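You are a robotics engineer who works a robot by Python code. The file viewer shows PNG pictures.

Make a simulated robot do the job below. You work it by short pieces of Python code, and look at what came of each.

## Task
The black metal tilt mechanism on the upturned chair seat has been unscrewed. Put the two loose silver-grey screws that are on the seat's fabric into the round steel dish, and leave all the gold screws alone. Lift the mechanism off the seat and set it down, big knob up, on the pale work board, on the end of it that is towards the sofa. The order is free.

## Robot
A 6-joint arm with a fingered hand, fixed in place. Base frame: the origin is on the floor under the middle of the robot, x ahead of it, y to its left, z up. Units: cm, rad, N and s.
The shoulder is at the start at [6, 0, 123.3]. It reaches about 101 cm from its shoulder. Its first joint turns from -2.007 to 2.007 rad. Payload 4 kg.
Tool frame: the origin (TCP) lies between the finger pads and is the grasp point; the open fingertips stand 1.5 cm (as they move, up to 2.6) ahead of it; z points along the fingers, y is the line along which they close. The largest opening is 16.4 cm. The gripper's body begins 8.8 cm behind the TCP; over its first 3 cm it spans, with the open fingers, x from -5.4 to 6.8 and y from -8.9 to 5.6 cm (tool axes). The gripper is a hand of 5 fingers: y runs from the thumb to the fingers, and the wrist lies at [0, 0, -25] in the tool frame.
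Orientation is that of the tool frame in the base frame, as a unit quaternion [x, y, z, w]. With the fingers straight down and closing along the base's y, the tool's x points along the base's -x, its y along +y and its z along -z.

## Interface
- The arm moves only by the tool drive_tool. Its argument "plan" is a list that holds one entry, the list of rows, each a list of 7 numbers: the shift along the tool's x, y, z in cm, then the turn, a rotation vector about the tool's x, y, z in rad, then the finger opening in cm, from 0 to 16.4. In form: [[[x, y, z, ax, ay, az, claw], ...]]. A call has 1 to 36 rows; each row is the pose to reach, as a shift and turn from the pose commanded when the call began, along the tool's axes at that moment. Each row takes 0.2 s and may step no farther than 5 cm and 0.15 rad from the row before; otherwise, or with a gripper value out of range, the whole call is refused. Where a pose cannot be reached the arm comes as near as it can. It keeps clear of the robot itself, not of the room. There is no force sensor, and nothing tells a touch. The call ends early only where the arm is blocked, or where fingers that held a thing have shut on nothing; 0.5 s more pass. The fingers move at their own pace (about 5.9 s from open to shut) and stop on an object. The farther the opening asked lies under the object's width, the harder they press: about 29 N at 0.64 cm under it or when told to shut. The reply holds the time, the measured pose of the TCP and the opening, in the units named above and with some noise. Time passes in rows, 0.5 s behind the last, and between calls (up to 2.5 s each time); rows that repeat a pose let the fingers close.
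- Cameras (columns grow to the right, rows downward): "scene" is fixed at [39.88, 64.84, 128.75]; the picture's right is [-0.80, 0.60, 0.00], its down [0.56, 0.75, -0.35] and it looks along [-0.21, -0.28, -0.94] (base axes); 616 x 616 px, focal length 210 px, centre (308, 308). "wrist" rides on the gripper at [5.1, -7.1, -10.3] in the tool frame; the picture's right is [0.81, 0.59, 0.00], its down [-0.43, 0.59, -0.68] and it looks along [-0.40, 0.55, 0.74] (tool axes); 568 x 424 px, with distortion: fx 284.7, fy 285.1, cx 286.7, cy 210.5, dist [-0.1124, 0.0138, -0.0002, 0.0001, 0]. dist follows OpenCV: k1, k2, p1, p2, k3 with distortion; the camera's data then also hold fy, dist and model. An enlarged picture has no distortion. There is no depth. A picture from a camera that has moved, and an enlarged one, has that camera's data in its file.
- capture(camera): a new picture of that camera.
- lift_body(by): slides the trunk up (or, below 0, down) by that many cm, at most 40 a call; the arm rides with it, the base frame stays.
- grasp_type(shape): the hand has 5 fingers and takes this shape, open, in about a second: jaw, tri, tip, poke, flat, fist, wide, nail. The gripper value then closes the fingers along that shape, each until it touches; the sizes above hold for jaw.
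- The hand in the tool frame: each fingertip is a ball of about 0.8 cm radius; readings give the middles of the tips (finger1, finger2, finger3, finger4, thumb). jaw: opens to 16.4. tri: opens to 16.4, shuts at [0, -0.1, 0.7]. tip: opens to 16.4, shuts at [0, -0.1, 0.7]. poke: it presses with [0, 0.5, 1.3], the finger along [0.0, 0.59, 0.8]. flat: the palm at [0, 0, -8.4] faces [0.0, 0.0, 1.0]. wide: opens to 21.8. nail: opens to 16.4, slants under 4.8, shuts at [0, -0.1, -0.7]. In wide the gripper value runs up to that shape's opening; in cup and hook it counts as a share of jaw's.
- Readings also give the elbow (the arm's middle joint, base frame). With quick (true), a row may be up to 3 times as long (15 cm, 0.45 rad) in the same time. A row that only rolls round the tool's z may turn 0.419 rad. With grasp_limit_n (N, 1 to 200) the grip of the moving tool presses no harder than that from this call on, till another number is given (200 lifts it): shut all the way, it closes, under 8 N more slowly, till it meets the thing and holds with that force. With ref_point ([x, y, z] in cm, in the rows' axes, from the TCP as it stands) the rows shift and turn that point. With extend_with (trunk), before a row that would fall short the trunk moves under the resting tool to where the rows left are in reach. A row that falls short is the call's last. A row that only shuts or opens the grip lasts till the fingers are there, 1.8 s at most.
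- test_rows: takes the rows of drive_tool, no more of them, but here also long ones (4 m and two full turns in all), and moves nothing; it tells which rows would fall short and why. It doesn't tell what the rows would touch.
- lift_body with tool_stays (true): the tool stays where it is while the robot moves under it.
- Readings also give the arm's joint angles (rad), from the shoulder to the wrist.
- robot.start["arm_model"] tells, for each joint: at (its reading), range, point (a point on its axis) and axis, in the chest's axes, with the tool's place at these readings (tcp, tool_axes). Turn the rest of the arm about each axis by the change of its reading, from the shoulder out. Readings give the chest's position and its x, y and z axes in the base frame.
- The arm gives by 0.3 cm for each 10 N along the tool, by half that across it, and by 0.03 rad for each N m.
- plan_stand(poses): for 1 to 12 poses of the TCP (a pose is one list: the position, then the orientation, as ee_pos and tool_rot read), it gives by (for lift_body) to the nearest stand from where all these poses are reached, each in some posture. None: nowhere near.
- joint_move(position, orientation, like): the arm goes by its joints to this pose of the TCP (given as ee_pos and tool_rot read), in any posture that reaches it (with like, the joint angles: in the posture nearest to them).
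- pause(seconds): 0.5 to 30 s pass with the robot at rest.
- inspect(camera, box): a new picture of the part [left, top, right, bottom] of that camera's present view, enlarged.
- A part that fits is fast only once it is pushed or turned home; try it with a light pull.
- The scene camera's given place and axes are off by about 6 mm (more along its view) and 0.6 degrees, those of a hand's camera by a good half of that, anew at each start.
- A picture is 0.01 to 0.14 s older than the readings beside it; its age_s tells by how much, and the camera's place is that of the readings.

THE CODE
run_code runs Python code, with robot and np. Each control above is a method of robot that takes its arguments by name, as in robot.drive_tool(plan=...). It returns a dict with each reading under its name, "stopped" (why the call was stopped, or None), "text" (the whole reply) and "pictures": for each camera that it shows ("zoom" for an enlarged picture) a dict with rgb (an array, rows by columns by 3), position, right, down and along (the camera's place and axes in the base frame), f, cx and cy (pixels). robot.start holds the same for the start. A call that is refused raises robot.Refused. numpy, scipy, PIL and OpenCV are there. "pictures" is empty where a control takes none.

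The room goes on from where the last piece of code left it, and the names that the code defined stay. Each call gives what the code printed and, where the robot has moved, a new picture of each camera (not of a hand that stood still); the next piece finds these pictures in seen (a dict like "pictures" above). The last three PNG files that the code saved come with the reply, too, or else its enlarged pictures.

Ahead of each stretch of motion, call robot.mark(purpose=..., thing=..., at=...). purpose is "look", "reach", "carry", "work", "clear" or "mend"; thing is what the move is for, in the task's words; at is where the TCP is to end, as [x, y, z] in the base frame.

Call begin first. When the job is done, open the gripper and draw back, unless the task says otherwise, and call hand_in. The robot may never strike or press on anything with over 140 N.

Request:
begin()

```text
The code runs in /workdir/runs/start0.
time_s: 0.0
ee_pos: [16.13, 43.84, 98.2]
tool_rot: [-0.001, 1.0, -0.001, -0.001]
grip_width: 16.39
shape: jaw
fingertips: [[8.49, -2.81, 0.67], [5.33, 7.28, 0.66], [-5.28, 7.31, 0.67], [-8.51, -2.77, 0.7], [0.04, -8.96, 0.72]]
joint angles: [-1.34, 0.419, 0.0, 2.098, 0.0, 0.623, -0.23]
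elbow: [10.13, 17.52, 153.92]
trunk travel left (down, up): [-76.1, 22.9]
chest position: [0.05, 0.27, 123.21]
chest axes: [[1.0, 0.0004, 0.0], [-0.0004, 1.0, -0.0025], [0.0, 0.0025, 1.0]]
at 0 s; pictures: scene, wrist
```

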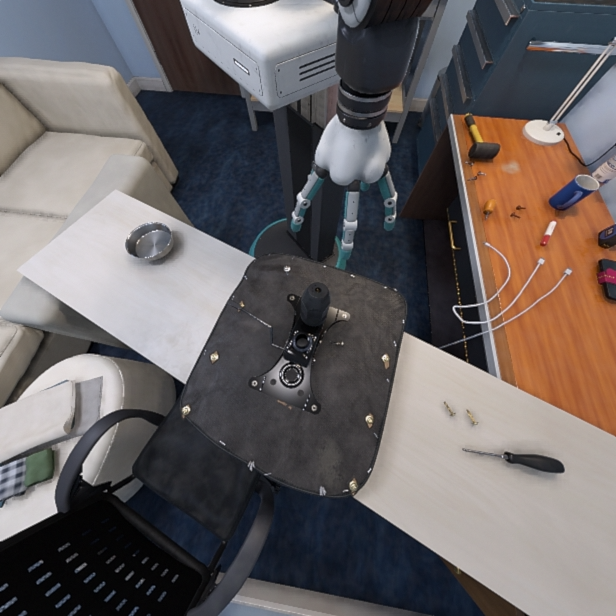

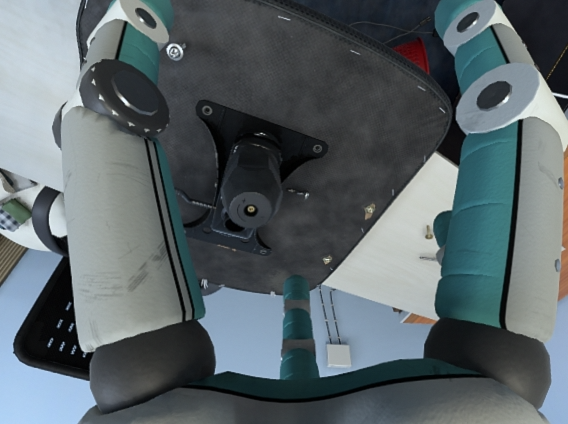

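```python
from PIL import Image
import json
S=robot.start
print(S.keys())
print(S['arm_model'])
for k,p in S['pictures'].items():
    print(k,{a:b for a,b in p.items() if a!='rgb'})
Z={}
def ins(cam,box,name):
    r=robot.inspect(camera=cam,box=box)
    p=r['pictures']['zoom']; Z[name]=p
    Image.fromarray(p['rgb']).save(name+'.png')
    print(name,p['rgb'].shape,{a:b for a,b in p.items() if a!='rgb'})
    return p
ins('scene',[170,240,420,490],'s_seat')
ins('scene',[245,255,365,375],'s_mech')
ins('wrist',[140,20,400,300],'w_mech')
```

```text
dict_keys(['stopped', 'text', 'time_s', 'ee_pos', 'tool_rot', 'grip_width', 'shape', 'fingertips', 'joint angles', 'elbow', 'trunk travel left (down, up)', 'chest position', 'chest axes', 'pictures', 'arm_model'])
{'at': [-1.34076, 0.41836, 0.0, 2.09823, 0.00052, 0.62343, -0.23091], 'range': [[-1.95477, 1.95477], [-0.31416, 2.70526], [0.0, 0.0], [0.03491, 2.56563], [-2.86234, 2.86234], [-1.41372, 1.41372], [-3.00197, 3.00197]], 'point': [[5.99, -0.28, -9.97], [5.99, -0.31, 0.03], [6.97, 3.86, 9.71], [10.07, 17.04, 30.73], [12.52, 27.5, 22.54], [16.19, 43.22, 0.28], [16.19, 43.24, -6.71]], 'axis': [[0.0, 0.0025, -1.0], [-0.9737, 0.228, 0.0005], [0.0, 0.0, 0.0], [-0.9737, 0.228, 0.0005], [0.1334, 0.5716, -0.8096], [-0.9736, 0.2284, 0.0008], [0.0001, 0.004, -1.0]], 'slides': [False, False, False, False, False, False, False], 'tcp': [16.19, 43.32, -24.72], 'tool_axes': [[-1.0, -0.0005, -0.0001], [-0.0005, 1.0, 0.004], [0.0001, 0.004, -1.0]]}
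scene {'position': array([ 39.88,  64.84, 128.75]), 'right': array([-0.802 ,  0.5973,  0.    ]), 'down': array([ 0.5586,  0.7501, -0.3541]), 'along': array([-0.2115, -0.284 , -0.9352]), 'f': 209.5, 'cx': 308.0, 'cy': 308.0, 'age_s': 0.034}
wrist {'position': array([ 11.15,  36.73, 108.57]), 'right': array([-8.091e-01,  5.877e-01, -5.000e-04]), 'down': array([0.4321, 0.5955, 0.6772]), 'along': array([ 0.3982,  0.5478, -0.7357]), 'f': 284.7, 'cx': 286.7, 'cy': 210.5, 'fy': 285.1, 'dist': array([-1.124e-01,  1.380e-02, -2.000e-04,  1.000e-04,  0.000e+00]), 'model': 'radial', 'age_s': 0.053}
s_seat (616, 616, 3) {'position': array([ 39.88,  64.84, 128.75]), 'right': array([-0.802 ,  0.5973,  0.    ]), 'down': array([ 0.5586,  0.7501, -0.3541]), 'along': array([-0.2115, -0.284 , -0.9352]), 'f': 516.2, 'cx': 340.0, 'cy': 167.6, 'age_s': 0.034}
s_mech (616, 616, 3) {'position': array([ 39.88,  64.84, 128.75]), 'right': array([-0.802 ,  0.5973,  0.    ]), 'down': array([ 0.5586,  0.7501, -0.3541]), 'along': array([-0.2115, -0.284 , -0.9352]), 'f': 1075.5, 'cx': 323.4, 'cy': 272.1, 'age_s': 0.034}
w_mech (421, 568, 3) {'position': array([ 11.15,  36.73, 108.57]), 'right': array([-8.091e-01,  5.877e-01, -5.000e-04]), 'down': array([0.4321, 0.5955, 0.6772]), 'along': array([ 0.3982,  0.5478, -0.7357]), 'f': 397.9, 'cx': 310.7, 'cy': 290.6, 'age_s': 0.053}
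at 0 s; pictures: s_seat.png, s_mech.png, w_mech.png
```

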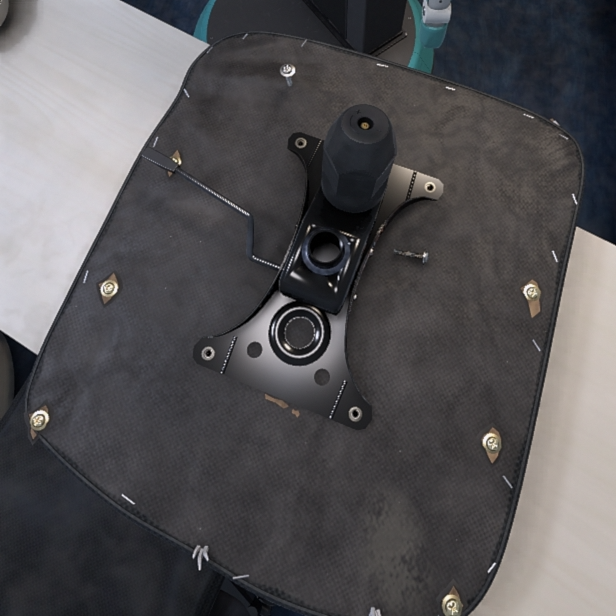

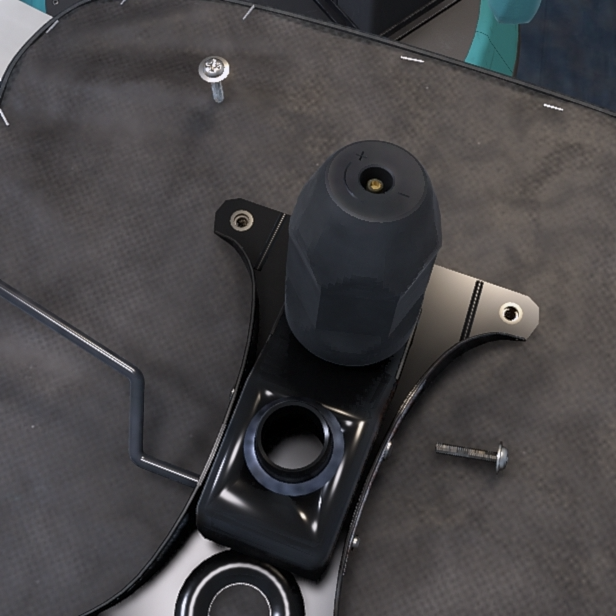

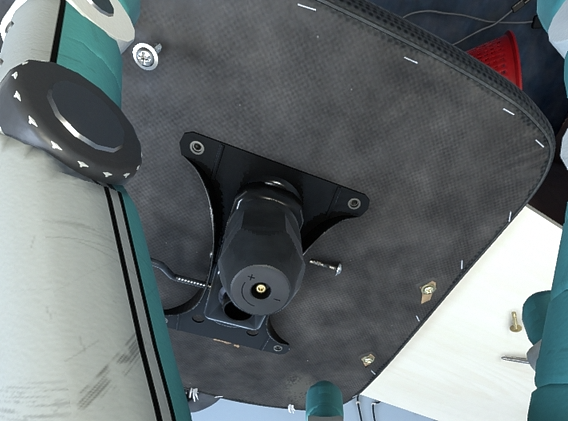

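```python
ins('scene',[268,252,308,292],'s_a')
ins('wrist',[150,25,210,75],'w_a')
ins('wrist',[265,170,325,215],'w_b')
```

```text
s_a (616, 616, 3) {'position': array([ 39.88,  64.84, 128.75]), 'right': array([-0.802 ,  0.5973,  0.    ]), 'down': array([ 0.5586,  0.7501, -0.3541]), 'along': array([-0.2115, -0.284 , -0.9352]), 'f': 3226.4, 'cx': 616.0, 'cy': 862.4, 'age_s': 0.034}
w_a (421, 568, 3) {'position': array([ 11.15,  36.73, 108.57]), 'right': array([-8.091e-01,  5.877e-01, -5.000e-04]), 'down': array([0.4321, 0.5955, 0.6772]), 'along': array([ 0.3982,  0.5478, -0.7357]), 'f': 1973.1, 'cx': 1073.2, 'cy': 1392.2, 'age_s': 0.053}
w_b (421, 568, 3) {'position': array([ 11.15,  36.73, 108.57]), 'right': array([-8.091e-01,  5.877e-01, -5.000e-04]), 'down': array([0.4321, 0.5955, 0.6772]), 'along': array([ 0.3982,  0.5478, -0.7357]), 'f': 2661.9, 'cx': 206.1, 'cy': 379.4, 'age_s': 0.053}
at 0 s; pictures: s_a.png, w_a.png, w_b.png
```

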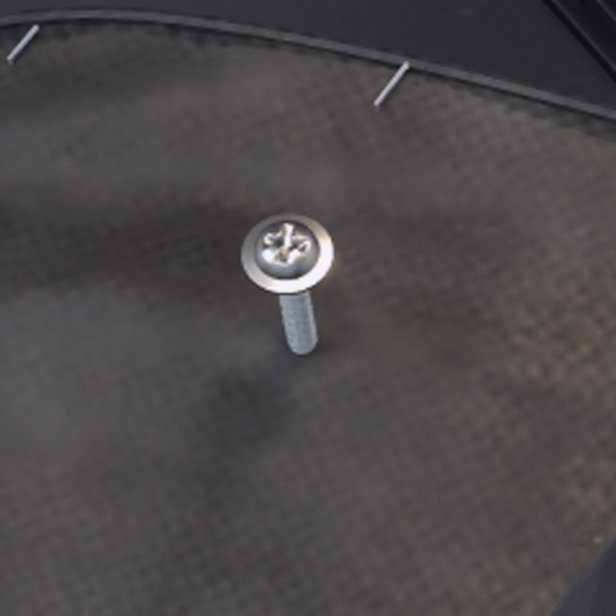

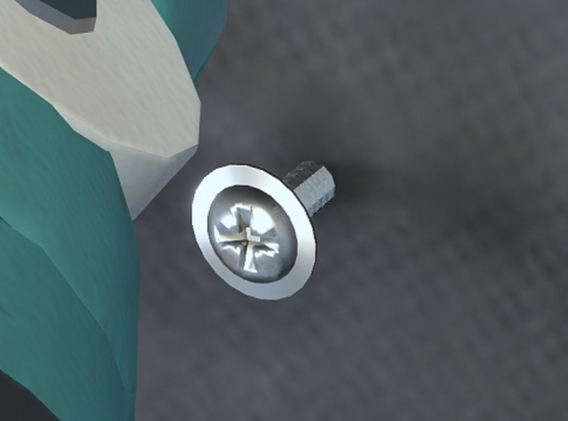

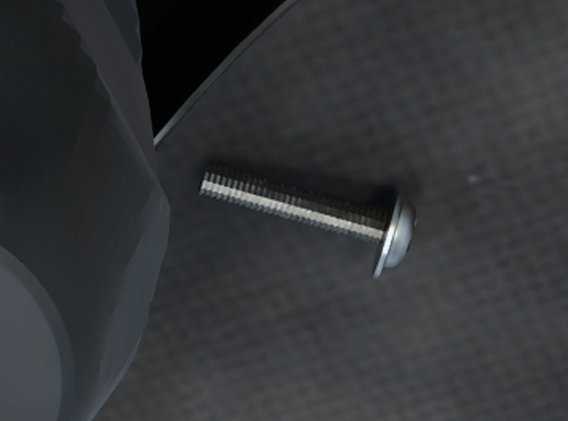

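```python
ins('scene',[0,150,260,410],'s_board')
ins('scene',[320,325,360,365],'s_b')
ins('scene',[400,350,580,530],'s_right')
```

```text
s_board (616, 616, 3) {'position': array([ 39.88,  64.84, 128.75]), 'right': array([-0.802 ,  0.5973,  0.    ]), 'down': array([ 0.5586,  0.7501, -0.3541]), 'along': array([-0.2115, -0.284 , -0.9352]), 'f': 496.4, 'cx': 729.7, 'cy': 374.3, 'age_s': 0.034}
s_b (616, 616, 3) {'position': array([ 39.88,  64.84, 128.75]), 'right': array([-0.802 ,  0.5973,  0.    ]), 'down': array([ 0.5586,  0.7501, -0.3541]), 'along': array([-0.2115, -0.284 , -0.9352]), 'f': 3226.4, 'cx': -184.8, 'cy': -261.8, 'age_s': 0.034}
s_right (616, 616, 3) {'position': array([ 39.88,  64.84, 128.75]), 'right': array([-0.802 ,  0.5973,  0.    ]), 'down': array([ 0.5586,  0.7501, -0.3541]), 'along': array([-0.2115, -0.284 , -0.9352]), 'f': 717.0, 'cx': -314.8, 'cy': -143.7, 'age_s': 0.034}
at 0 s; pictures: s_board.png, s_b.png, s_right.png
```

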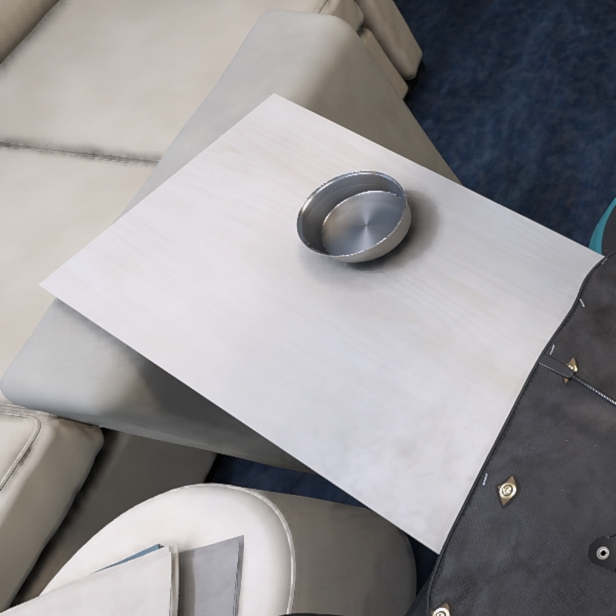

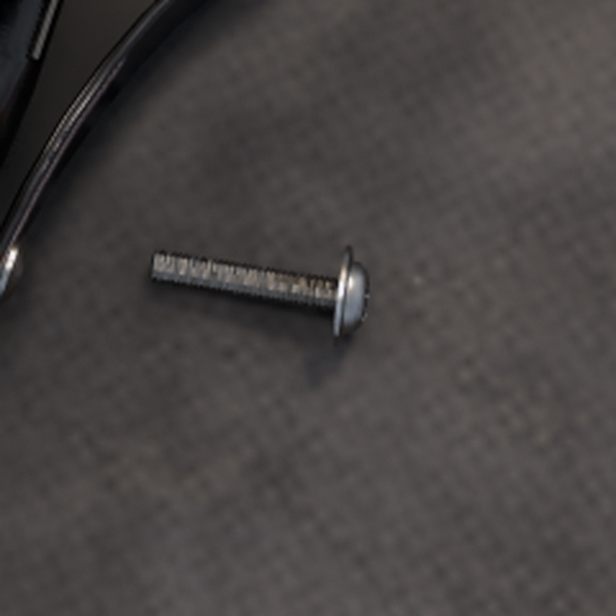

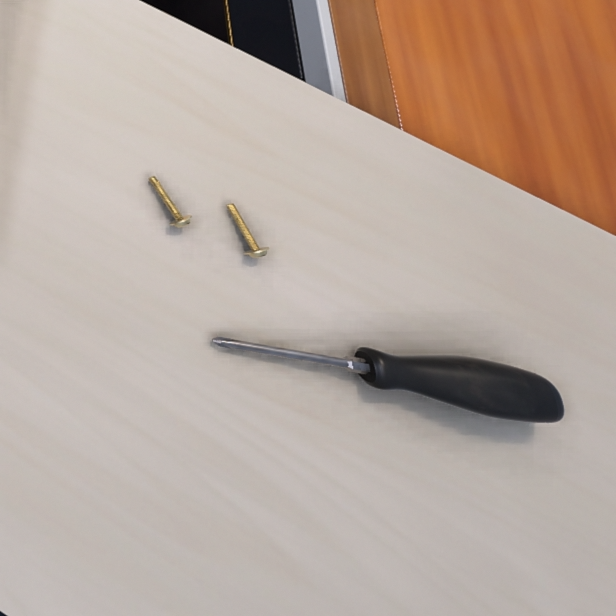

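```python
import cv2
from scipy.spatial.transform import Rotation as Rot
np.set_printoptions(precision=3,suppress=True)
Z['scene0']=S['pictures']['scene'];Z['wrist0']=S['pictures']['wrist']
def ray(p,uv):
    if isinstance(p,str): p=Z[p]
    u,v=uv
    if 'dist' in p and p.get('dist') is not None:
        K=np.array([[p['f'],0,p['cx']],[0,p['fy'],p['cy']],[0,0,1]])
        x,y=cv2.undistortPointsIter(np.array([[[u,v]]],float),K,np.array(p['dist']),None,None,(3,100,1e-9))[0,0]
    else:
        x=(u-p['cx'])/p['f'];y=(v-p['cy'])/p['f']
    d=x*p['right']+y*p['down']+p['along']
    return np.array(p['position'],float),d/np.linalg.norm(d)
def tri(*obs):
    A=np.zeros((3,3));b=np.zeros(3);R=[]
    for p,uv in obs:
        o,d=ray(p,uv);M=np.eye(3)-np.outer(d,d);A+=M;b+=M@o;R.append((o,M))
    X=np.linalg.solve(A,b)
    return X,np.array([np.linalg.norm(M@(X-o)) for o,M in R])
def onz(p,uv,z):
    o,d=ray(p,uv);return o+d*(z-o[2])/d[2]
def proj(p,X):
    if isinstance(p,str): p=Z[p]
    d=np.array(X,float)-p['position'];z=d@p['along'];x=d@p['right']/z;y=d@p['down']/z
    if 'dist' in p and p.get('dist') is not None:
        k1,k2,p1,p2,k3=p['dist'];r=x*x+y*y;s=1+k1*r+k2*r*r+k3*r**3
        x,y=x*s+2*p1*x*y+p2*(r+2*x*x),y*s+p1*(r+2*y*y)+2*p2*x*y
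        return np.array([p['f']*x+p['cx'],p['fy']*y+p['cy']])
    return np.array([p['f']*x+p['cx'],p['f']*y+p['cy']])
P={
'A head':(('s_a',(287,244)),('w_a',(247,238))),
'A foot':(('s_a',(302,343)),('w_a',(318,178))),
'B tip':(('s_b',(152,266)),('w_b',(203,182))),
'B head':(('s_b',(368,297)),('w_b',(413,236))),
'knob':(('s_mech',(375,185)),('w_mech',(261,289))),
'hole1':(('s_mech',(241,220)),('w_mech',(197,147))),
'hole2':(('s_mech',(511,313)),('w_mech',(355,203))),
'hole3':(('s_seat',(355,413)),('w_mech',(278,348))),
'gold1':(('s_seat',(532,291)),('w_mech',(428,291))),
'gold2':(('s_seat',(492,442)),('w_mech',(367,360))),
'staple1':(('s_mech',(412,59)),('w_mech',(307,7))),
'staple2':(('s_mech',(553,106)),('w_mech',(411,60))),
'goldboard head':(('s_right',(180,222)),('w_mech',(516,329))),
'goldboard tip':(('s_right',(153,178)),('w_mech',(513,312))),
'driver tip':(('s_right',(212,342)),('w_mech',(501,357))),
}
for k,v in P.items(): print(k,*tri(*v))
```

```text
A head [25.319 35.211 75.808] [0.216 0.216]
A foot [25.329 35.162 72.034] [0.239 0.239]
B tip [28.133 59.465 72.685] [0.318 0.318]
B head [25.61  62.149 73.296] [0.299 0.299]
knob [26.019 50.43  86.817] [0.295 0.295]
hole1 [28.835 42.608 72.399] [0.291 0.291]
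hole2 [20.057 56.09  72.586] [0.341 0.341]
hole3 [41.218 69.652 72.44 ] [0.32 0.32]
gold1 [19.078 71.409 73.01 ] [0.262 0.262]
gold2 [32.21  79.491 72.51 ] [0.156 0.156]
staple1 [14.292 40.02  72.252] [0.32 0.32]
staple2 [ 9.646 47.668 72.6  ] [0.368 0.368]
goldboard head [12.773 93.564 66.391] [0.283 0.283]
goldboard tip [11.867 90.392 65.736] [0.132 0.132]
driver tip [ 17.018 100.595  65.582] [0.167 0.167]
at 0 s; pictures: none, as the robot has not moved
```

```python
from PIL import ImageDraw
def ortho(p,z,x0,x1,y0,y1,s,name,grid=10):
    if isinstance(p,str): p=Z[p]
    xs=np.arange(x0,x1,1/s);ys=np.arange(y1,y0,-1/s)
    X,Y=np.meshgrid(xs,ys);D=np.stack([X,Y,np.full_like(X,z)],-1)-p['position']
    a=D@p['along'];u=p['f']*(D@p['right'])/a+p['cx'];v=p['f']*(D@p['down'])/a+p['cy']
    im=cv2.remap(p['rgb'],u.astype('f4'),v.astype('f4'),cv2.INTER_CUBIC)
    I=Image.fromarray(im);d=ImageDraw.Draw(I)
    for x in range(int(np.ceil(x0/grid)*grid),int(x1),grid):
        d.line([((x-x0)*s,0),((x-x0)*s,I.size[1])],fill=(0,160,0));d.text(((x-x0)*s+2,2),str(x),fill=(255,0,0))
    for y in range(int(np.ceil(y0/grid)*grid),int(y1),grid):
        d.line([(0,(y1-y)*s),(I.size[0],(y1-y)*s)],fill=(0,160,0));d.text((2,(y1-y)*s+2),str(y),fill=(255,0,0))
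    if name: I.save(name)
    return I
ortho('scene0',65.5,-10,110,-40,110,6,'o_board.png')
ins('scene',[270,100,440,280],'s_hand')
ins('wrist',[175,90,345,265],'w_mech2')
for uv in [(275,93),(40,285),(440,553),(603,256)]: print(uv,onz('s_board',uv,65.5))
for uv in [(208,353),(355,413),(301,143),(430,187),(142,152),(176,167),(250,214),(253,257),(282,268)]: print(uv,onz('s_seat',uv,72.5),onz('s_seat',uv,75))
```

```text
s_hand (616, 616, 3) {'position': array([ 39.88,  64.84, 128.75]), 'right': array([-0.802,  0.597,  0.   ]), 'down': array([ 0.559,  0.75 , -0.354]), 'along': array([-0.211, -0.284, -0.935]), 'f': 717.0, 'cx': 147.2, 'cy': 711.8, 'age_s': 0.034}
w_mech2 (421, 568, 3) {'position': array([ 11.15,  36.73, 108.57]), 'right': array([-0.809,  0.588, -0.001]), 'down': array([0.432, 0.596, 0.677]), 'along': array([ 0.398,  0.548, -0.736]), 'f': 663.3, 'cx': 349.6, 'cy': 291.3, 'age_s': 0.053}
(275, 93) [ 57.668 -43.329  65.5  ]
(40, 285) [ 98.109 -25.795  65.5  ]
(440, 553) [67.119 43.261 65.5  ]
(603, 256) [29.478 19.105 65.5  ]
(208, 353) [50.163 55.98  72.5  ] [49.706 56.374 75.   ]
(355, 413) [41.447 69.425 72.5  ] [41.378 69.221 75.   ]
(301, 143) [29.006 42.49  72.5  ] [29.489 43.484 75.   ]
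(430, 187) [20.29  55.845 72.5  ] [21.161 56.245 75.   ]
(142, 152) [44.701 32.241 72.5  ] [44.487 33.69  75.   ]
(176, 167) [42.446 36.279 72.5  ] [42.332 37.548 75.   ]
(250, 214) [38.632 46.185 72.5  ] [38.687 47.014 75.   ]
(253, 257) [41.032 50.46  72.5  ] [40.981 51.099 75.   ]
(282, 268) [39.166 53.343 72.5  ] [39.198 53.854 75.   ]
at 0 s; pictures: o_board.png, s_hand.png, w_mech2.png
```

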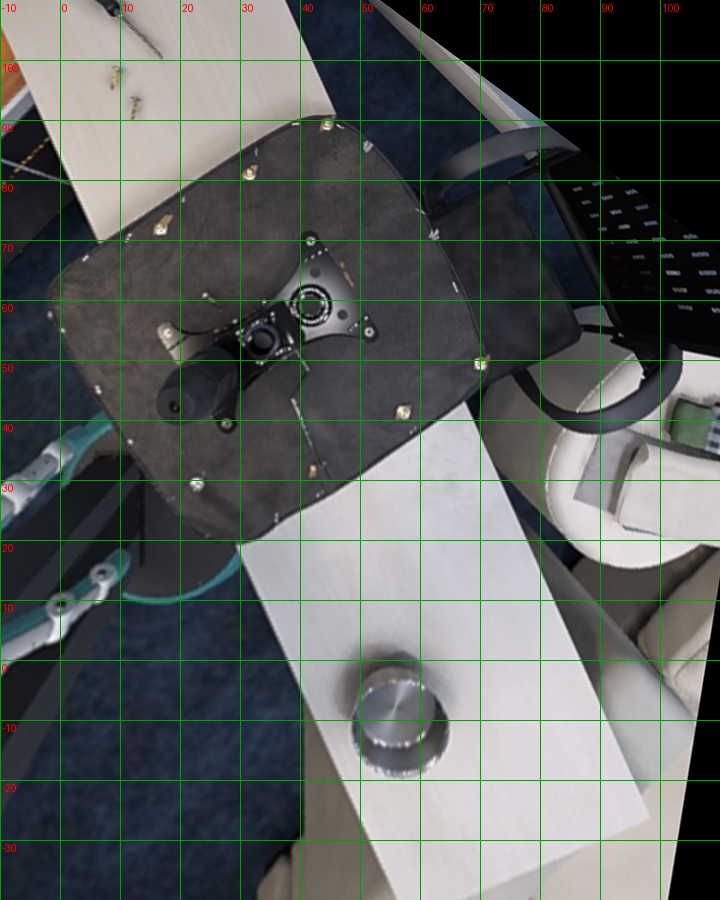

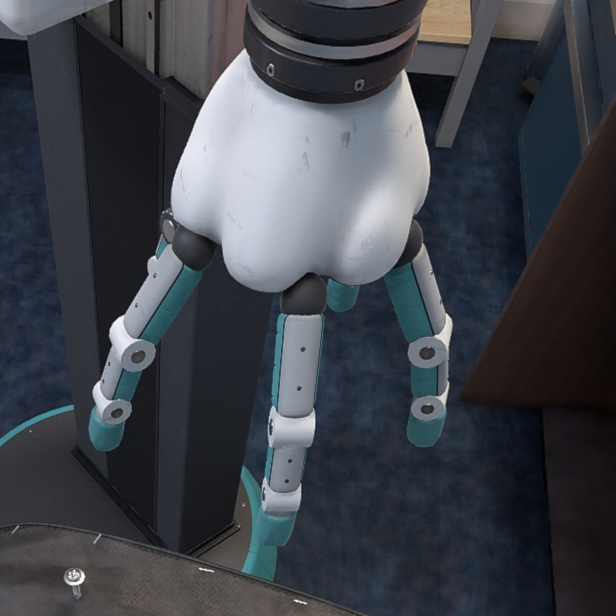

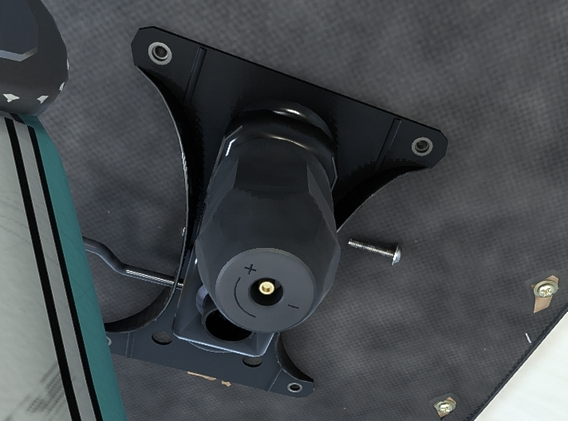

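```python
from scipy.interpolate import PchipInterpolator
R0=Rot.from_quat([0,1,0,0])
def RY(yaw_deg): return Rot.from_euler('z',yaw_deg,degrees=True)*R0
cmd={'p':np.array(S['ee_pos'],float),'R':Rot.from_quat(S['tool_rot']),'g':16.4}
def path_pts(pts,blend):
    pts=[np.array(p,float) for p in pts];out=[pts[0]]
    for i in range(1,len(pts)-1):
        a,b,c=pts[i-1],pts[i],pts[i+1]
        la,lc=np.linalg.norm(a-b),np.linalg.norm(c-b)
        bl=blend[i-1] if hasattr(blend,'__len__') else blend
        p0=b+(a-b)/la*min(bl,la*(0.95 if i==1 else .5));p2=b+(c-b)/lc*min(bl,lc*(0.95 if i==len(pts)-2 else .5))
        for t in np.linspace(0,1,15): out.append((1-t)**2*p0+2*t*(1-t)*b+t*t*p2)
    out.append(pts[-1]);return np.array(out)
def make(pts,R=None,g=None,n=None,v=3.0,blend=6,rwin=(0,1),gwin=None):
    Pp=path_pts([cmd['p']]+list(pts),blend)
    s=np.r_[0,np.cumsum(np.linalg.norm(np.diff(Pp,axis=0),axis=1))];L=s[-1]
    R=cmd['R'] if R is None else R;g=cmd['g'] if g is None else g
    rv=(cmd['R'].inv()*R).as_rotvec()
    if n is None: n=int(np.ceil(max(L*1.5/v,np.linalg.norm(rv)*1.5/0.14/(rwin[1]-rwin[0]),2)))
    out=[]
    for i in range(1,n+1):
        t=i/n;e=3*t*t-2*t**3
        p=np.array([np.interp(e*L,s,Pp[:,k]) for k in range(3)])
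        er=np.clip((e-rwin[0])/(rwin[1]-rwin[0]),0,1)
        eg=1 if gwin is None else np.clip((t-gwin[0])/(gwin[1]-gwin[0]),0,1)
        out.append((p,cmd['R']*Rot.from_rotvec(rv*er),cmd['g']+(g-cmd['g'])*eg))
    return out
def rows_of(poses):
    Ri=cmd['R'].inv()
    return [[float(round(x,4)) for x in [*Ri.apply(p-cmd['p']),*(Ri*R).as_rotvec(),g]] for p,R,g in poses]
def show(r):
    for k in ['stopped','time_s','ee_pos','tool_rot','grip_width','fingertips','joint angles','chest position']: print(k,r.get(k))
last=S
def run(poses,**kw):
    global last
    r=robot.drive_tool(plan=[rows_of(poses)],**kw);last=r
    cmd['p'],cmd['R'],cmd['g']=poses[-1]
    show(r);print('cmd',cmd['p'],'err',np.array(r['ee_pos'])-cmd['p'],(Rot.from_quat(r['tool_rot'])*cmd['R'].inv()).as_rotvec())
    if r['stopped']: print(r['text'])
    return r
def test(poses): print(robot.test_rows(plan=[rows_of(poses)])['text'])
ps=make([(25.3,35.2,86),(25.3,35.2,80)],R=RY(0),g=5.0,n=20,blend=8)
test(ps)
robot.mark(purpose='reach',thing='standing silver-grey screw',at=[25.3,35.2,75.6])
run(ps);
```

```text
every row is in reach
fingertips at the last pose, as now bent (base frame): [[16.9, 32.3, 79.5], [20.1, 42.4, 79.5], [30.7, 42.4, 79.5], [33.9, 32.3, 79.5], [25.4, 26.1, 79.5]]
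stopped None
time_s 5.0
ee_pos [25.35, 35.18, 80.09]
tool_rot [0.0, 1.0, -0.001, -0.001]
grip_width 4.85
fingertips [[3.04, -1.0, 0.69], [1.88, 2.59, 0.65], [-1.94, 2.58, 0.59], [-3.14, -1.05, 0.67], [-0.04, -3.34, 0.65]]
joint angles [-1.065, 0.829, 0.0, 2.128, 0.0, 0.183, -0.508]
chest position [0.11, 0.33, 123.32]
cmd [25.3 35.2 80. ] err [ 0.05 -0.02  0.09] [-0.002  0.002  0.   ]
at 5 s; pictures: scene, wrist
```

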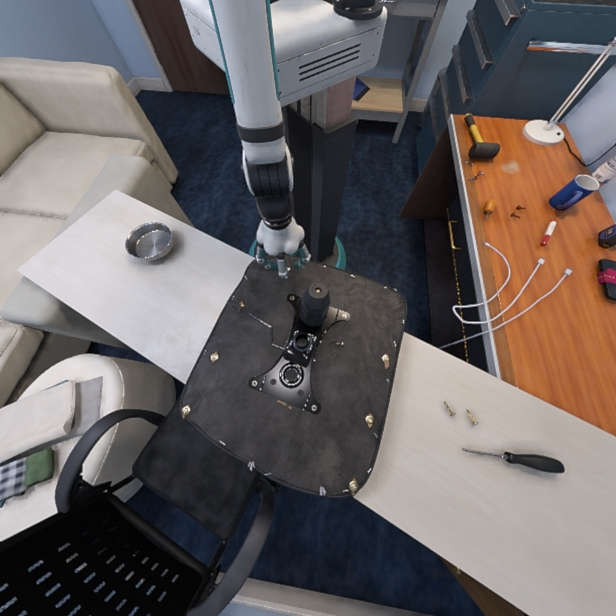

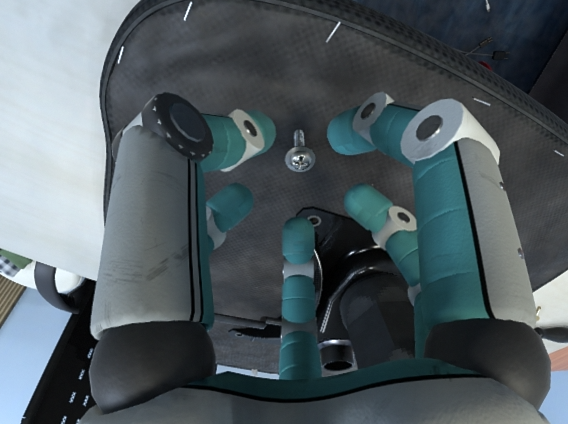

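```python
Z['wrist1']=seen['wrist'];Z['scene1']=seen['scene'];r1=last
def tips_world(r): return np.array(r['ee_pos'])+Rot.from_quat(r['tool_rot']).apply(np.array(r['fingertips']))
def overlay(name,pts,rad=0.8,out=None):
    p=Z[name];I=Image.fromarray(p['rgb']);d=ImageDraw.Draw(I)
    for X in pts:
        u,v=proj(p,X);rr=p['f']*rad/((X-p['position'])@p['along'])
        d.ellipse([u-rr,v-rr,u+rr,v+rr],outline=(255,0,0));d.point((u,v),fill=(255,0,0))
    I.save((out or name)+'.png')
ins('wrist',[200,100,400,270],'w1_a');overlay('w1_a',tips_world(r1))
ins('wrist',[200,190,440,390],'w1_m')
ins('scene',[240,210,320,290],'s1_h');overlay('s1_h',tips_world(r1))
```

```text
w1_a (421, 568, 3) {'position': array([20.24, 28.09, 90.31]), 'right': array([-0.809,  0.587,  0.001]), 'down': array([0.433, 0.596, 0.676]), 'along': array([ 0.397,  0.547, -0.737]), 'f': 684.4, 'cx': 249.9, 'cy': 274.8, 'age_s': 0.04}
w1_m (421, 568, 3) {'position': array([20.24, 28.09, 90.31]), 'right': array([-0.809,  0.587,  0.001]), 'down': array([0.433, 0.596, 0.676]), 'along': array([ 0.397,  0.547, -0.737]), 'f': 553.6, 'cx': 210.9, 'cy': 41.1, 'age_s': 0.04}
s1_h (616, 616, 3) {'position': array([ 39.88,  64.84, 128.75]), 'right': array([-0.802,  0.597,  0.   ]), 'down': array([ 0.559,  0.75 , -0.354]), 'along': array([-0.211, -0.284, -0.935]), 'f': 1613.2, 'cx': 523.6, 'cy': 754.6, 'age_s': 0.055}
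at 5 s; pictures: w1_a.png, w1_m.png, s1_h.png
```

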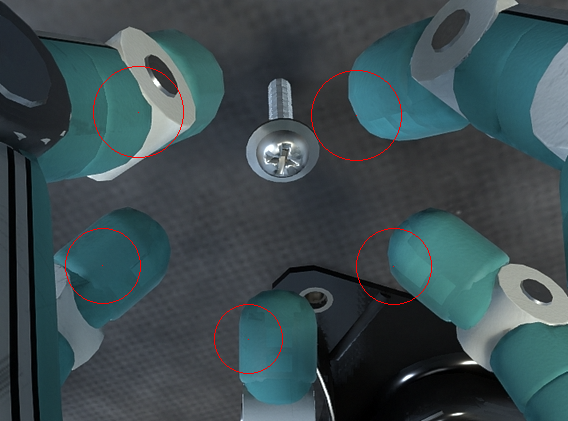

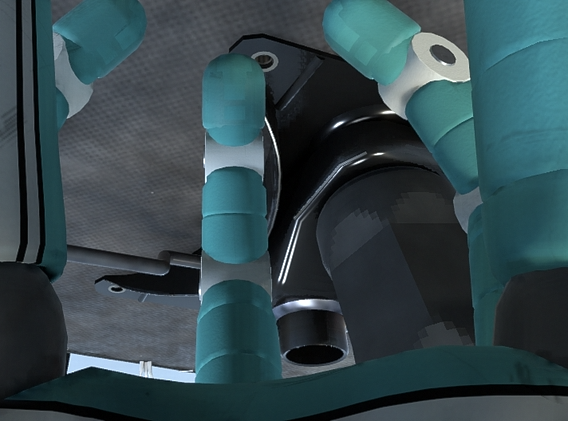

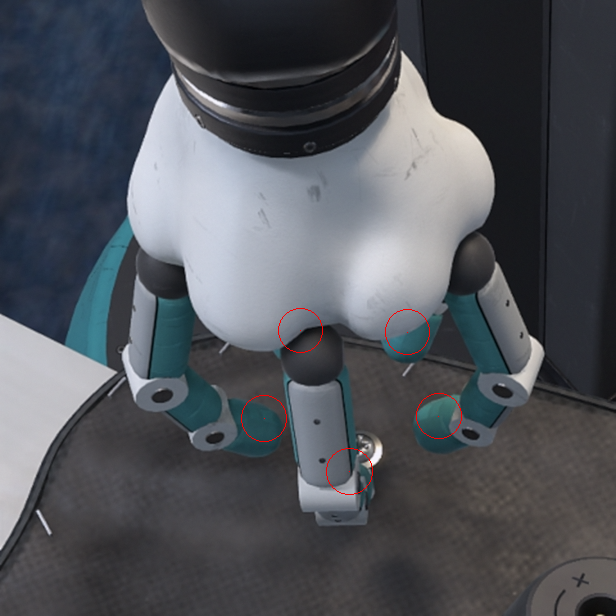

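```python
from scipy.optimize import least_squares
ins('wrist',[280,120,320,180],'w1_s')
ins('wrist',[290,195,340,240],'w1_h')
ins('wrist',[90,0,370,100],'w1_t')
```

```text
w1_s (421, 568, 3) {'position': array([20.24, 28.09, 90.31]), 'right': array([-0.809,  0.587,  0.001]), 'down': array([0.433, 0.596, 0.676]), 'along': array([ 0.397,  0.547, -0.737]), 'f': 1966.5, 'cx': 191.0, 'cy': 632.0, 'age_s': 0.04}
w1_h (421, 568, 3) {'position': array([20.24, 28.09, 90.31]), 'right': array([-0.809,  0.587,  0.001]), 'down': array([0.433, 0.596, 0.676]), 'along': array([ 0.397,  0.547, -0.737]), 'f': 2655.9, 'cx': 18.4, 'cy': 144.7, 'age_s': 0.04}
w1_t (421, 568, 3) {'position': array([20.24, 28.09, 90.31]), 'right': array([-0.809,  0.587,  0.001]), 'down': array([0.433, 0.596, 0.676]), 'along': array([ 0.397,  0.547, -0.737]), 'f': 513.4, 'cx': 405.6, 'cy': 483.0, 'age_s': 0.04}
at 5 s; pictures: w1_s.png, w1_h.png, w1_t.png
```

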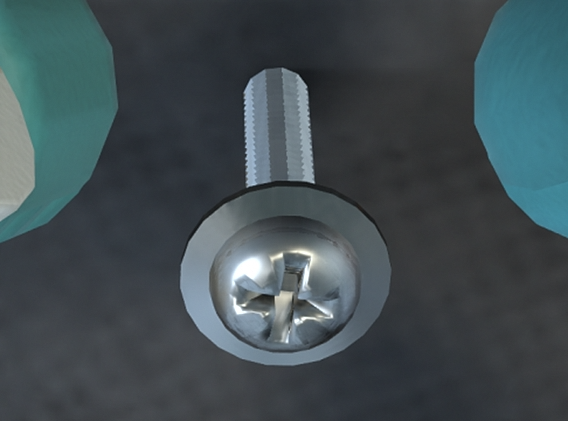

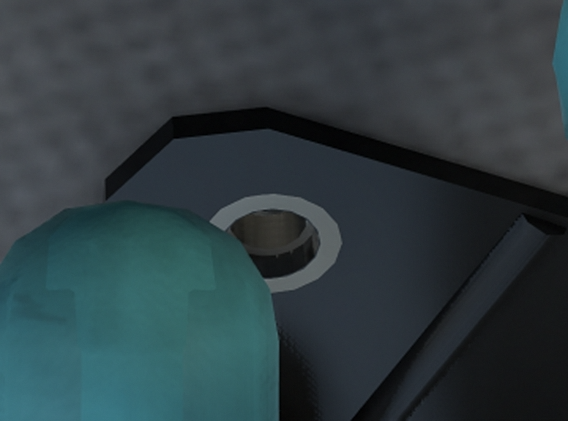

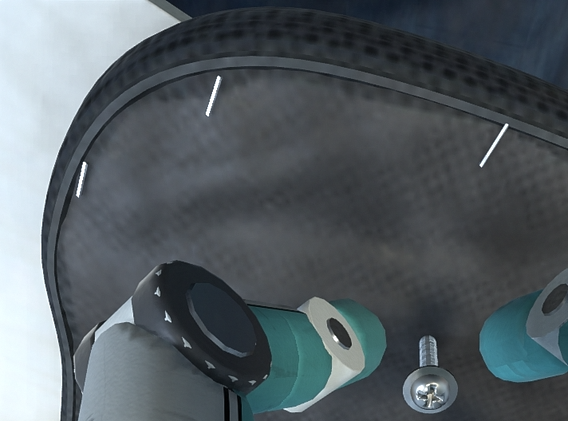

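```python
P2={k:list(v) for k,v in P.items()}
P2['A head']=[('s_a',(288,254)),('w_a',(254,231)),('w1_s',(286,276))] # flange centre
P2['A foot']=[('s_a',(302,342)),('w_a',(314,181)),('w1_s',(276,94))]
P2['hole1'].append(('w1_h',(274,243)))
P2['st3']=[('s_a',(392,85)),('w1_t',(494,145))]
P2['st4']=[('s_a',(23,43)),('w1_t',(213,96))]
P2['hole4']=[('s_seat',(208,353)),('w1_m',(117,289))]
P2['staple1'].append(('wrist1',(482,102)))
P2['socket']=[('s_mech',(295,438)),('w1_m',(314,354))]
T1=tips_world(r1);T0=tips_world(S)
known=[('w1_a',(394,96),T1[0]),('w1_a',(427,246),T1[1]),('w1_a',(278,327),T1[2]),('w1_a',(133,246),T1[3]),('w1_a',(178,76),T1[4]),
('s1_h',(258,431),T1[3]),('s1_h',(438,424),T1[1]),('s1_h',(404,339),T1[0]),
('s_hand',(104,435),T0[3]),('s_hand',(274,528),T0[2]),('s_hand',(424,430),T0[1]),('s_hand',(341,298),T0[0]),('wrist0',(296,287),T0[2])]
def corr(p,x):
    q=dict(p);B=np.array([p['right'],p['down'],p['along']]).T
    isw=np.linalg.norm(p['position']-Z['scene0']['position'])>1e-6
    c=x[6:12] if isw else x[:6]
    q['position']=p['position']+B@c[:3];B2=B@Rot.from_rotvec(c[3:]).as_matrix()
    q['right'],q['down'],q['along']=B2.T;return q
def BA(P2,known):
    names=list(P2)
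    x0=np.r_[np.zeros(12),np.concatenate([tri(*P2[n])[0] for n in names])]
    def e(pn,uv,X,x):
        q=corr(Z[pn],x);return (proj(q,X)-uv)/q['f']*((X-q['position'])@q['along'])
    def f(x):
        r=[x[:3]/0.6,x[3:6]/0.01,x[6:9]/0.4,x[9:12]/0.006]
        for i,n in enumerate(names):
            for pn,uv in P2[n]: r.append(e(pn,uv,x[12+3*i:15+3*i],x)/0.08)
        for pn,uv,X in known: r.append(e(pn,uv,X,x)/0.1)
        return np.concatenate(r)
    s=least_squares(f,x0,loss='soft_l1');x=s.x
    print('cal',x[:6],x[6:12])
    for i,n in enumerate(names): print(n,x[12+3*i:15+3*i],np.array([np.linalg.norm(e(pn,uv,x[12+3*i:15+3*i],x)) for pn,uv in P2[n]]))
    for pn,uv,X in known: print(pn,e(pn,uv,X,x))
    return x[:12],{n:x[12+3*i:15+3*i] for i,n in enumerate(names)}
CAL,W=BA(P2,known)
def C(n): return corr(Z[n] if isinstance(n,str) else n,CAL)
```

```text
cal [ 0.208  0.209  0.511  0.011 -0.001 -0.001] [-0.659  0.308  0.287 -0.003  0.001 -0.002]
A head [25.445 35.48  76.77 ] [0.026 0.026 0.013]
A foot [25.462 35.485 73.662] [0.02  0.041 0.027]
B tip [28.223 59.046 73.862] [0.017 0.017]
B head [25.781 61.665 74.432] [0. 0.]
knob [26.186 50.297 87.478] [0.021 0.021]
hole1 [28.846 42.665 73.766] [0.036 0.008 0.029]
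hole2 [20.381 55.755 73.76 ] [0.027 0.027]
hole3 [40.894 68.934 73.682] [0.034 0.034]
gold1 [19.444 70.681 74.128] [0.016 0.016]
gold2 [32.177 78.474 73.738] [0.097 0.098]
staple1 [14.806 40.136 73.714] [0.007 0.006 0.001]
staple2 [10.275 47.54  73.838] [0.025 0.025]
goldboard head [13.334 92.004 67.859] [0.096 0.096]
goldboard tip [12.447 88.986 67.169] [0.085 0.085]
driver tip [17.451 98.728 67.142] [0.002 0.002]
st3 [20.653 31.695 73.62 ] [0.004 0.004]
st4 [26.054 26.457 73.659] [0.002 0.002]
hole4 [49.361 55.913 73.536] [0.07  0.069]
socket [34.491 55.62  80.576] [0.067 0.067]
w1_a [ 0.043 -0.075]
w1_a [0.006 0.079]
w1_a [-0.043 -0.053]
w1_a [-0.049  0.054]
w1_a [-0.08   0.203]
s1_h [ 0.029 -0.114]
s1_h [-0.119  0.055]
s1_h [-0.032  0.08 ]
s_hand [ 0.222 -0.045]
s_hand [0.024 0.051]
s_hand [-0.029  0.006]
s_hand [-0.008 -0.042]
wrist0 [ 0.167 -0.211]
at 5 s; pictures: none, as the robot has not moved
```

```python
robot.mark(purpose='reach',thing='standing silver-grey screw',at=[25.43,35.48,76.45])
ps=make([(25.43,35.48,76.45)],g=3.4,n=5)
p,R,g=ps[-1]
ps+=[(p,R,0.0)]*2
run(ps,grasp_limit_n=6);
ins('wrist',[220,130,380,280],'w2')
```

```text
stopped None
time_s 8.4
ee_pos [25.49, 35.32, 76.58]
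tool_rot [0.0, 1.0, -0.001, -0.001]
grip_width 0.0
fingertips [[0.76, -0.17, 1.05], [0.53, 0.88, 0.68], [-0.6, 0.92, 0.67], [-0.73, -0.02, 1.15], [-0.02, -0.68, 0.69]]
joint angles [-1.066, 0.93, 0.0, 2.072, 0.002, 0.14, -0.506]
chest position [0.12, 0.34, 123.32]
cmd [25.43 35.48 76.45] err [ 0.06 -0.16  0.13] [-0.002  0.002  0.   ]
w2 (421, 568, 3) {'position': array([20.37, 28.38, 86.92]), 'right': array([-0.808,  0.589, -0.001]), 'down': array([0.434, 0.597, 0.675]), 'along': array([ 0.398,  0.545, -0.738]), 'f': 784.7, 'cx': 246.0, 'cy': 226.1, 'age_s': 0.03}
at 8 s; pictures: scene, wrist, w2.png
```

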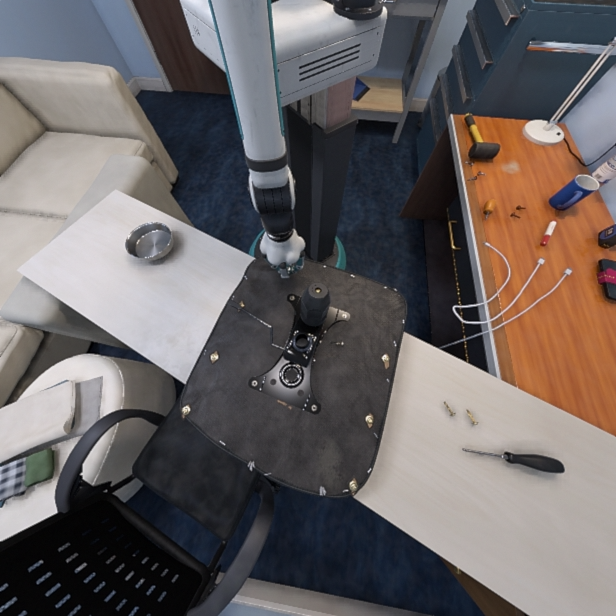

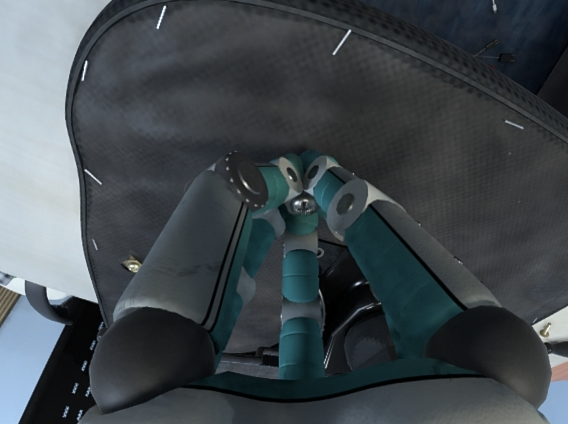

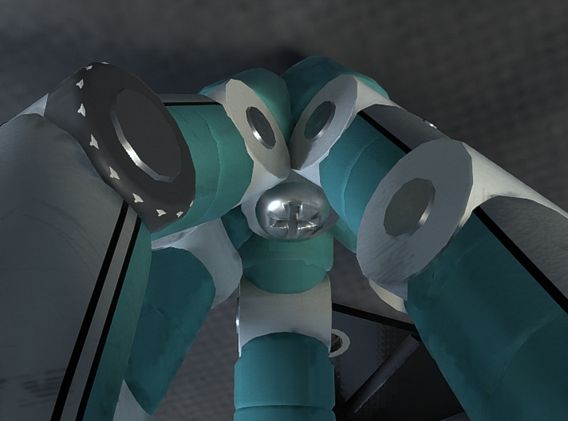

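```python
ins('scene',[115,210,185,280],'s_dish')
print(onz(C('s_board'),(367,227),67.1))
for z in (70,71,72):
    pts=np.array([onz(C('s_board'),uv,z) for uv in [(297,225),(409,205),(365,171),(343,262),(318,188),(392,240),(305,248)]])
    A=np.c_[2*pts[:,:2],np.ones(len(pts))];s=np.linalg.lstsq(A,(pts[:,:2]**2).sum(1),rcond=None)[0]
    print(z,s[:2],np.sqrt(s[2]+s[0]**2+s[1]**2))
BOARD=[onz(C('s_board'),uv,66.9) for uv in [(275,93),(40,285),(440,553),(603,256)]];print(BOARD)
```

```text
s_dish (616, 616, 3) {'position': array([ 39.88,  64.84, 128.75]), 'right': array([-0.802,  0.597,  0.   ]), 'down': array([ 0.559,  0.75 , -0.354]), 'along': array([-0.211, -0.284, -0.935]), 'f': 1843.6, 'cx': 1698.4, 'cy': 862.4, 'age_s': 0.045}
[54.947 -5.622 67.1  ]
70 [54.915 -5.578] 7.950262095269605
71 [54.654 -4.366] 7.81365606622481
72 [54.393 -3.153] 7.67705003717994
[array([ 56.968, -41.926,  66.9  ]), array([ 96.349, -24.08 ,  66.9  ]), array([65.807, 43.508, 66.9  ]), array([29.255, 19.726, 66.9  ])]
at 8 s; pictures: s_dish.png
```

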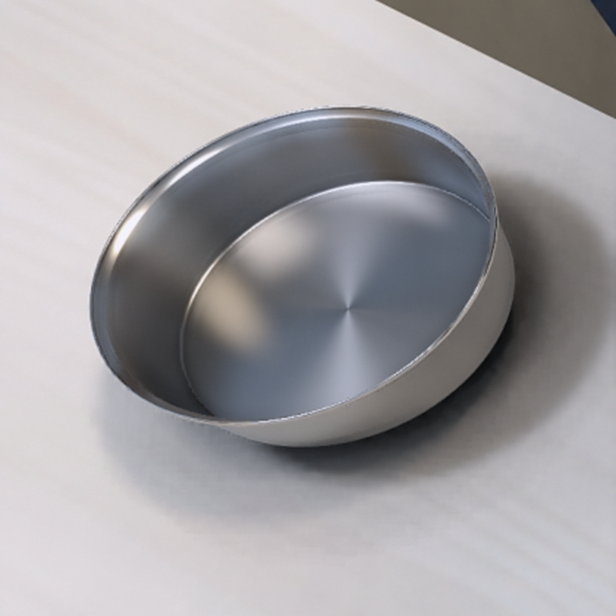

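```python
robot.mark(purpose='carry',thing='silver-grey screw to the steel dish',at=[54.8,-5.3,70.5])
ps=make([(25.43,35.48,85),(54.8,-5.3,85),(54.8,-5.3,77)],R=RY(-65),v=4.0,blend=7,rwin=(0.08,0.95))
print(len(ps));test(ps)
run(ps);
```

```text
24
every row is in reach
fingertips at the last pose, as now bent (base frame): [[54.4, -4.8, 76.1], [55.4, -4.6, 76.5], [55.9, -5.6, 76.5], [55.2, -6.2, 76.1], [54.2, -5.7, 76.5]]
stopped None
time_s 13.7
ee_pos [54.94, -5.53, 77.27]
tool_rot [0.538, 0.843, -0.001, 0.0]
grip_width 0.0
fingertips [[0.76, -0.17, 1.05], [0.66, 0.75, 0.67], [-0.67, 0.89, 0.82], [-0.75, -0.12, 0.95], [0.11, -0.55, 0.72]]
joint angles [0.113, 1.0, 0.0, 1.798, -0.002, 0.342, -0.548]
chest position [0.34, -0.03, 123.2]
cmd [54.8 -5.3 77. ] err [ 0.14 -0.23  0.27] [-0.002  0.001 -0.002]
at 14 s; pictures: scene, wrist
```

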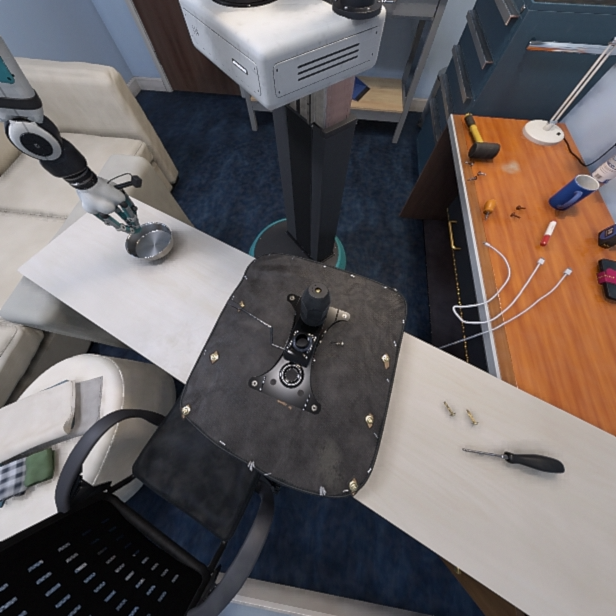

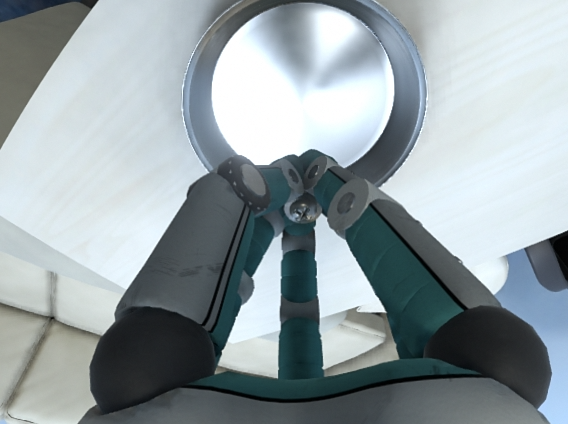

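```python
Z['wrist3']=seen['wrist'];Z['scene3']=seen['scene'];r3=last
print('dish centre',tri((C('wrist3'),(302,92)),(C('s_dish'),(348,309))))
def circ(p,uvs,z):
    pts=np.array([onz(p,uv,z) for uv in uvs]);A=np.c_[2*pts[:,:2],np.ones(len(pts))];s=np.linalg.lstsq(A,(pts[:,:2]**2).sum(1),rcond=None)[0]
    return np.r_[s[:2],np.sqrt(s[2]+s[0]**2+s[1]**2)]
for z in (69.5,70,70.5,71,71.5):
    print(z,circ(C('wrist3'),[(182,100),(427,95),(212,170),(385,182),(210,0),(385,5)],z),circ(C('s_dish'),[(90,310),(340,104),(498,210),(240,424),(430,345),(170,175)],z))
for z in (66,66.5,67,67.5):
    print(z,circ(C('wrist3'),[(211,90),(394,85),(305,2),(240,153),(360,157)],z),circ(C('s_dish'),[(182,340),(380,180),(488,219),(213,415),(255,225)],z))
    print('  corner',onz(C('s_board'),(275,93),z),onz(C('s_board'),(40,285),z),[onz(C('wrist3'),uv,z)[:2] for uv in [(95,2),(2,146),(2,217),(113,306),(566,234),(480,264)]])
ins('scene',[285,270,345,330],'s_knob')
ins('scene',[265,315,345,395],'s_body')
ins('scene',[220,290,290,360],'s_lever')
```

```text
dish centre (array([54.273, -4.94 , 67.814]), array([0.476, 0.476]))
69.5 [54.943 -5.018  8.246] [55.022 -6.755  7.644]
70 [54.713 -5.005  8.018] [54.892 -6.144  7.579]
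70.5 [54.482 -4.993  7.789] [54.762 -5.533  7.514]
71 [54.252 -4.98   7.56 ] [54.631 -4.922  7.449]
71.5 [54.021 -4.968  7.331] [54.501 -4.311  7.384]
66 [55.423 -4.993  6.988] [55.205 -7.365  6.55 ]
  corner [ 57.222 -43.495  66.   ] [ 97.18  -25.388  66.   ] [array([ 45.315, -17.274]), array([ 52.802, -33.468]), array([ 60.723, -42.243]), array([ 81.539, -40.113]), array([76.851, 25.828]), array([80.551, 15.173])]
66.5 [55.218 -4.983  6.826] [55.081 -6.784  6.498]
  corner [ 57.081 -42.623  66.5  ] [ 96.718 -24.661  66.5  ] [array([ 45.346, -16.979]), array([ 52.659, -32.797]), array([ 60.396, -41.367]), array([ 80.728, -39.287]), array([76.149, 25.121]), array([79.763, 14.714])]
67 [55.014 -4.973  6.664] [54.956 -6.202  6.445]
  corner [ 56.94  -41.751  67.   ] [ 96.256 -23.935  67.   ] [array([ 45.377, -16.684]), array([ 52.516, -32.125]), array([ 60.069, -40.492]), array([ 79.917, -38.461]), array([75.447, 24.415]), array([78.975, 14.256])]
67.5 [54.81  -4.963  6.501] [54.832 -5.621  6.393]
  corner [ 56.8   -40.879  67.5  ] [ 95.794 -23.208  67.5  ] [array([ 45.407, -16.389]), array([ 52.372, -31.453]), array([ 59.741, -39.616]), array([ 79.106, -37.635]), array([74.745, 23.709]), array([78.187, 13.797])]
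s_knob (616, 616, 3) {'position': array([ 39.88,  64.84, 128.75]), 'right': array([-0.802,  0.597,  0.   ]), 'down': array([ 0.559,  0.75 , -0.354]), 'along': array([-0.211, -0.284, -0.935]), 'f': 2150.9, 'cx': 236.1, 'cy': 390.1, 'age_s': 0.05}
s_body (616, 616, 3) {'position': array([ 39.88,  64.84, 128.75]), 'right': array([-0.802,  0.597,  0.   ]), 'down': array([ 0.559,  0.75 , -0.354]), 'along': array([-0.211, -0.284, -0.935]), 'f': 1613.2, 'cx': 331.1, 'cy': -53.9, 'age_s': 0.05}
s_lever (616, 616, 3) {'position': array([ 39.88,  64.84, 128.75]), 'right': array([-0.802,  0.597,  0.   ]), 'down': array([ 0.559,  0.75 , -0.354]), 'along': array([-0.211, -0.284, -0.935]), 'f': 1843.6, 'cx': 774.4, 'cy': 158.4, 'age_s': 0.05}
at 14 s; pictures: s_knob.png, s_body.png, s_lever.png
```

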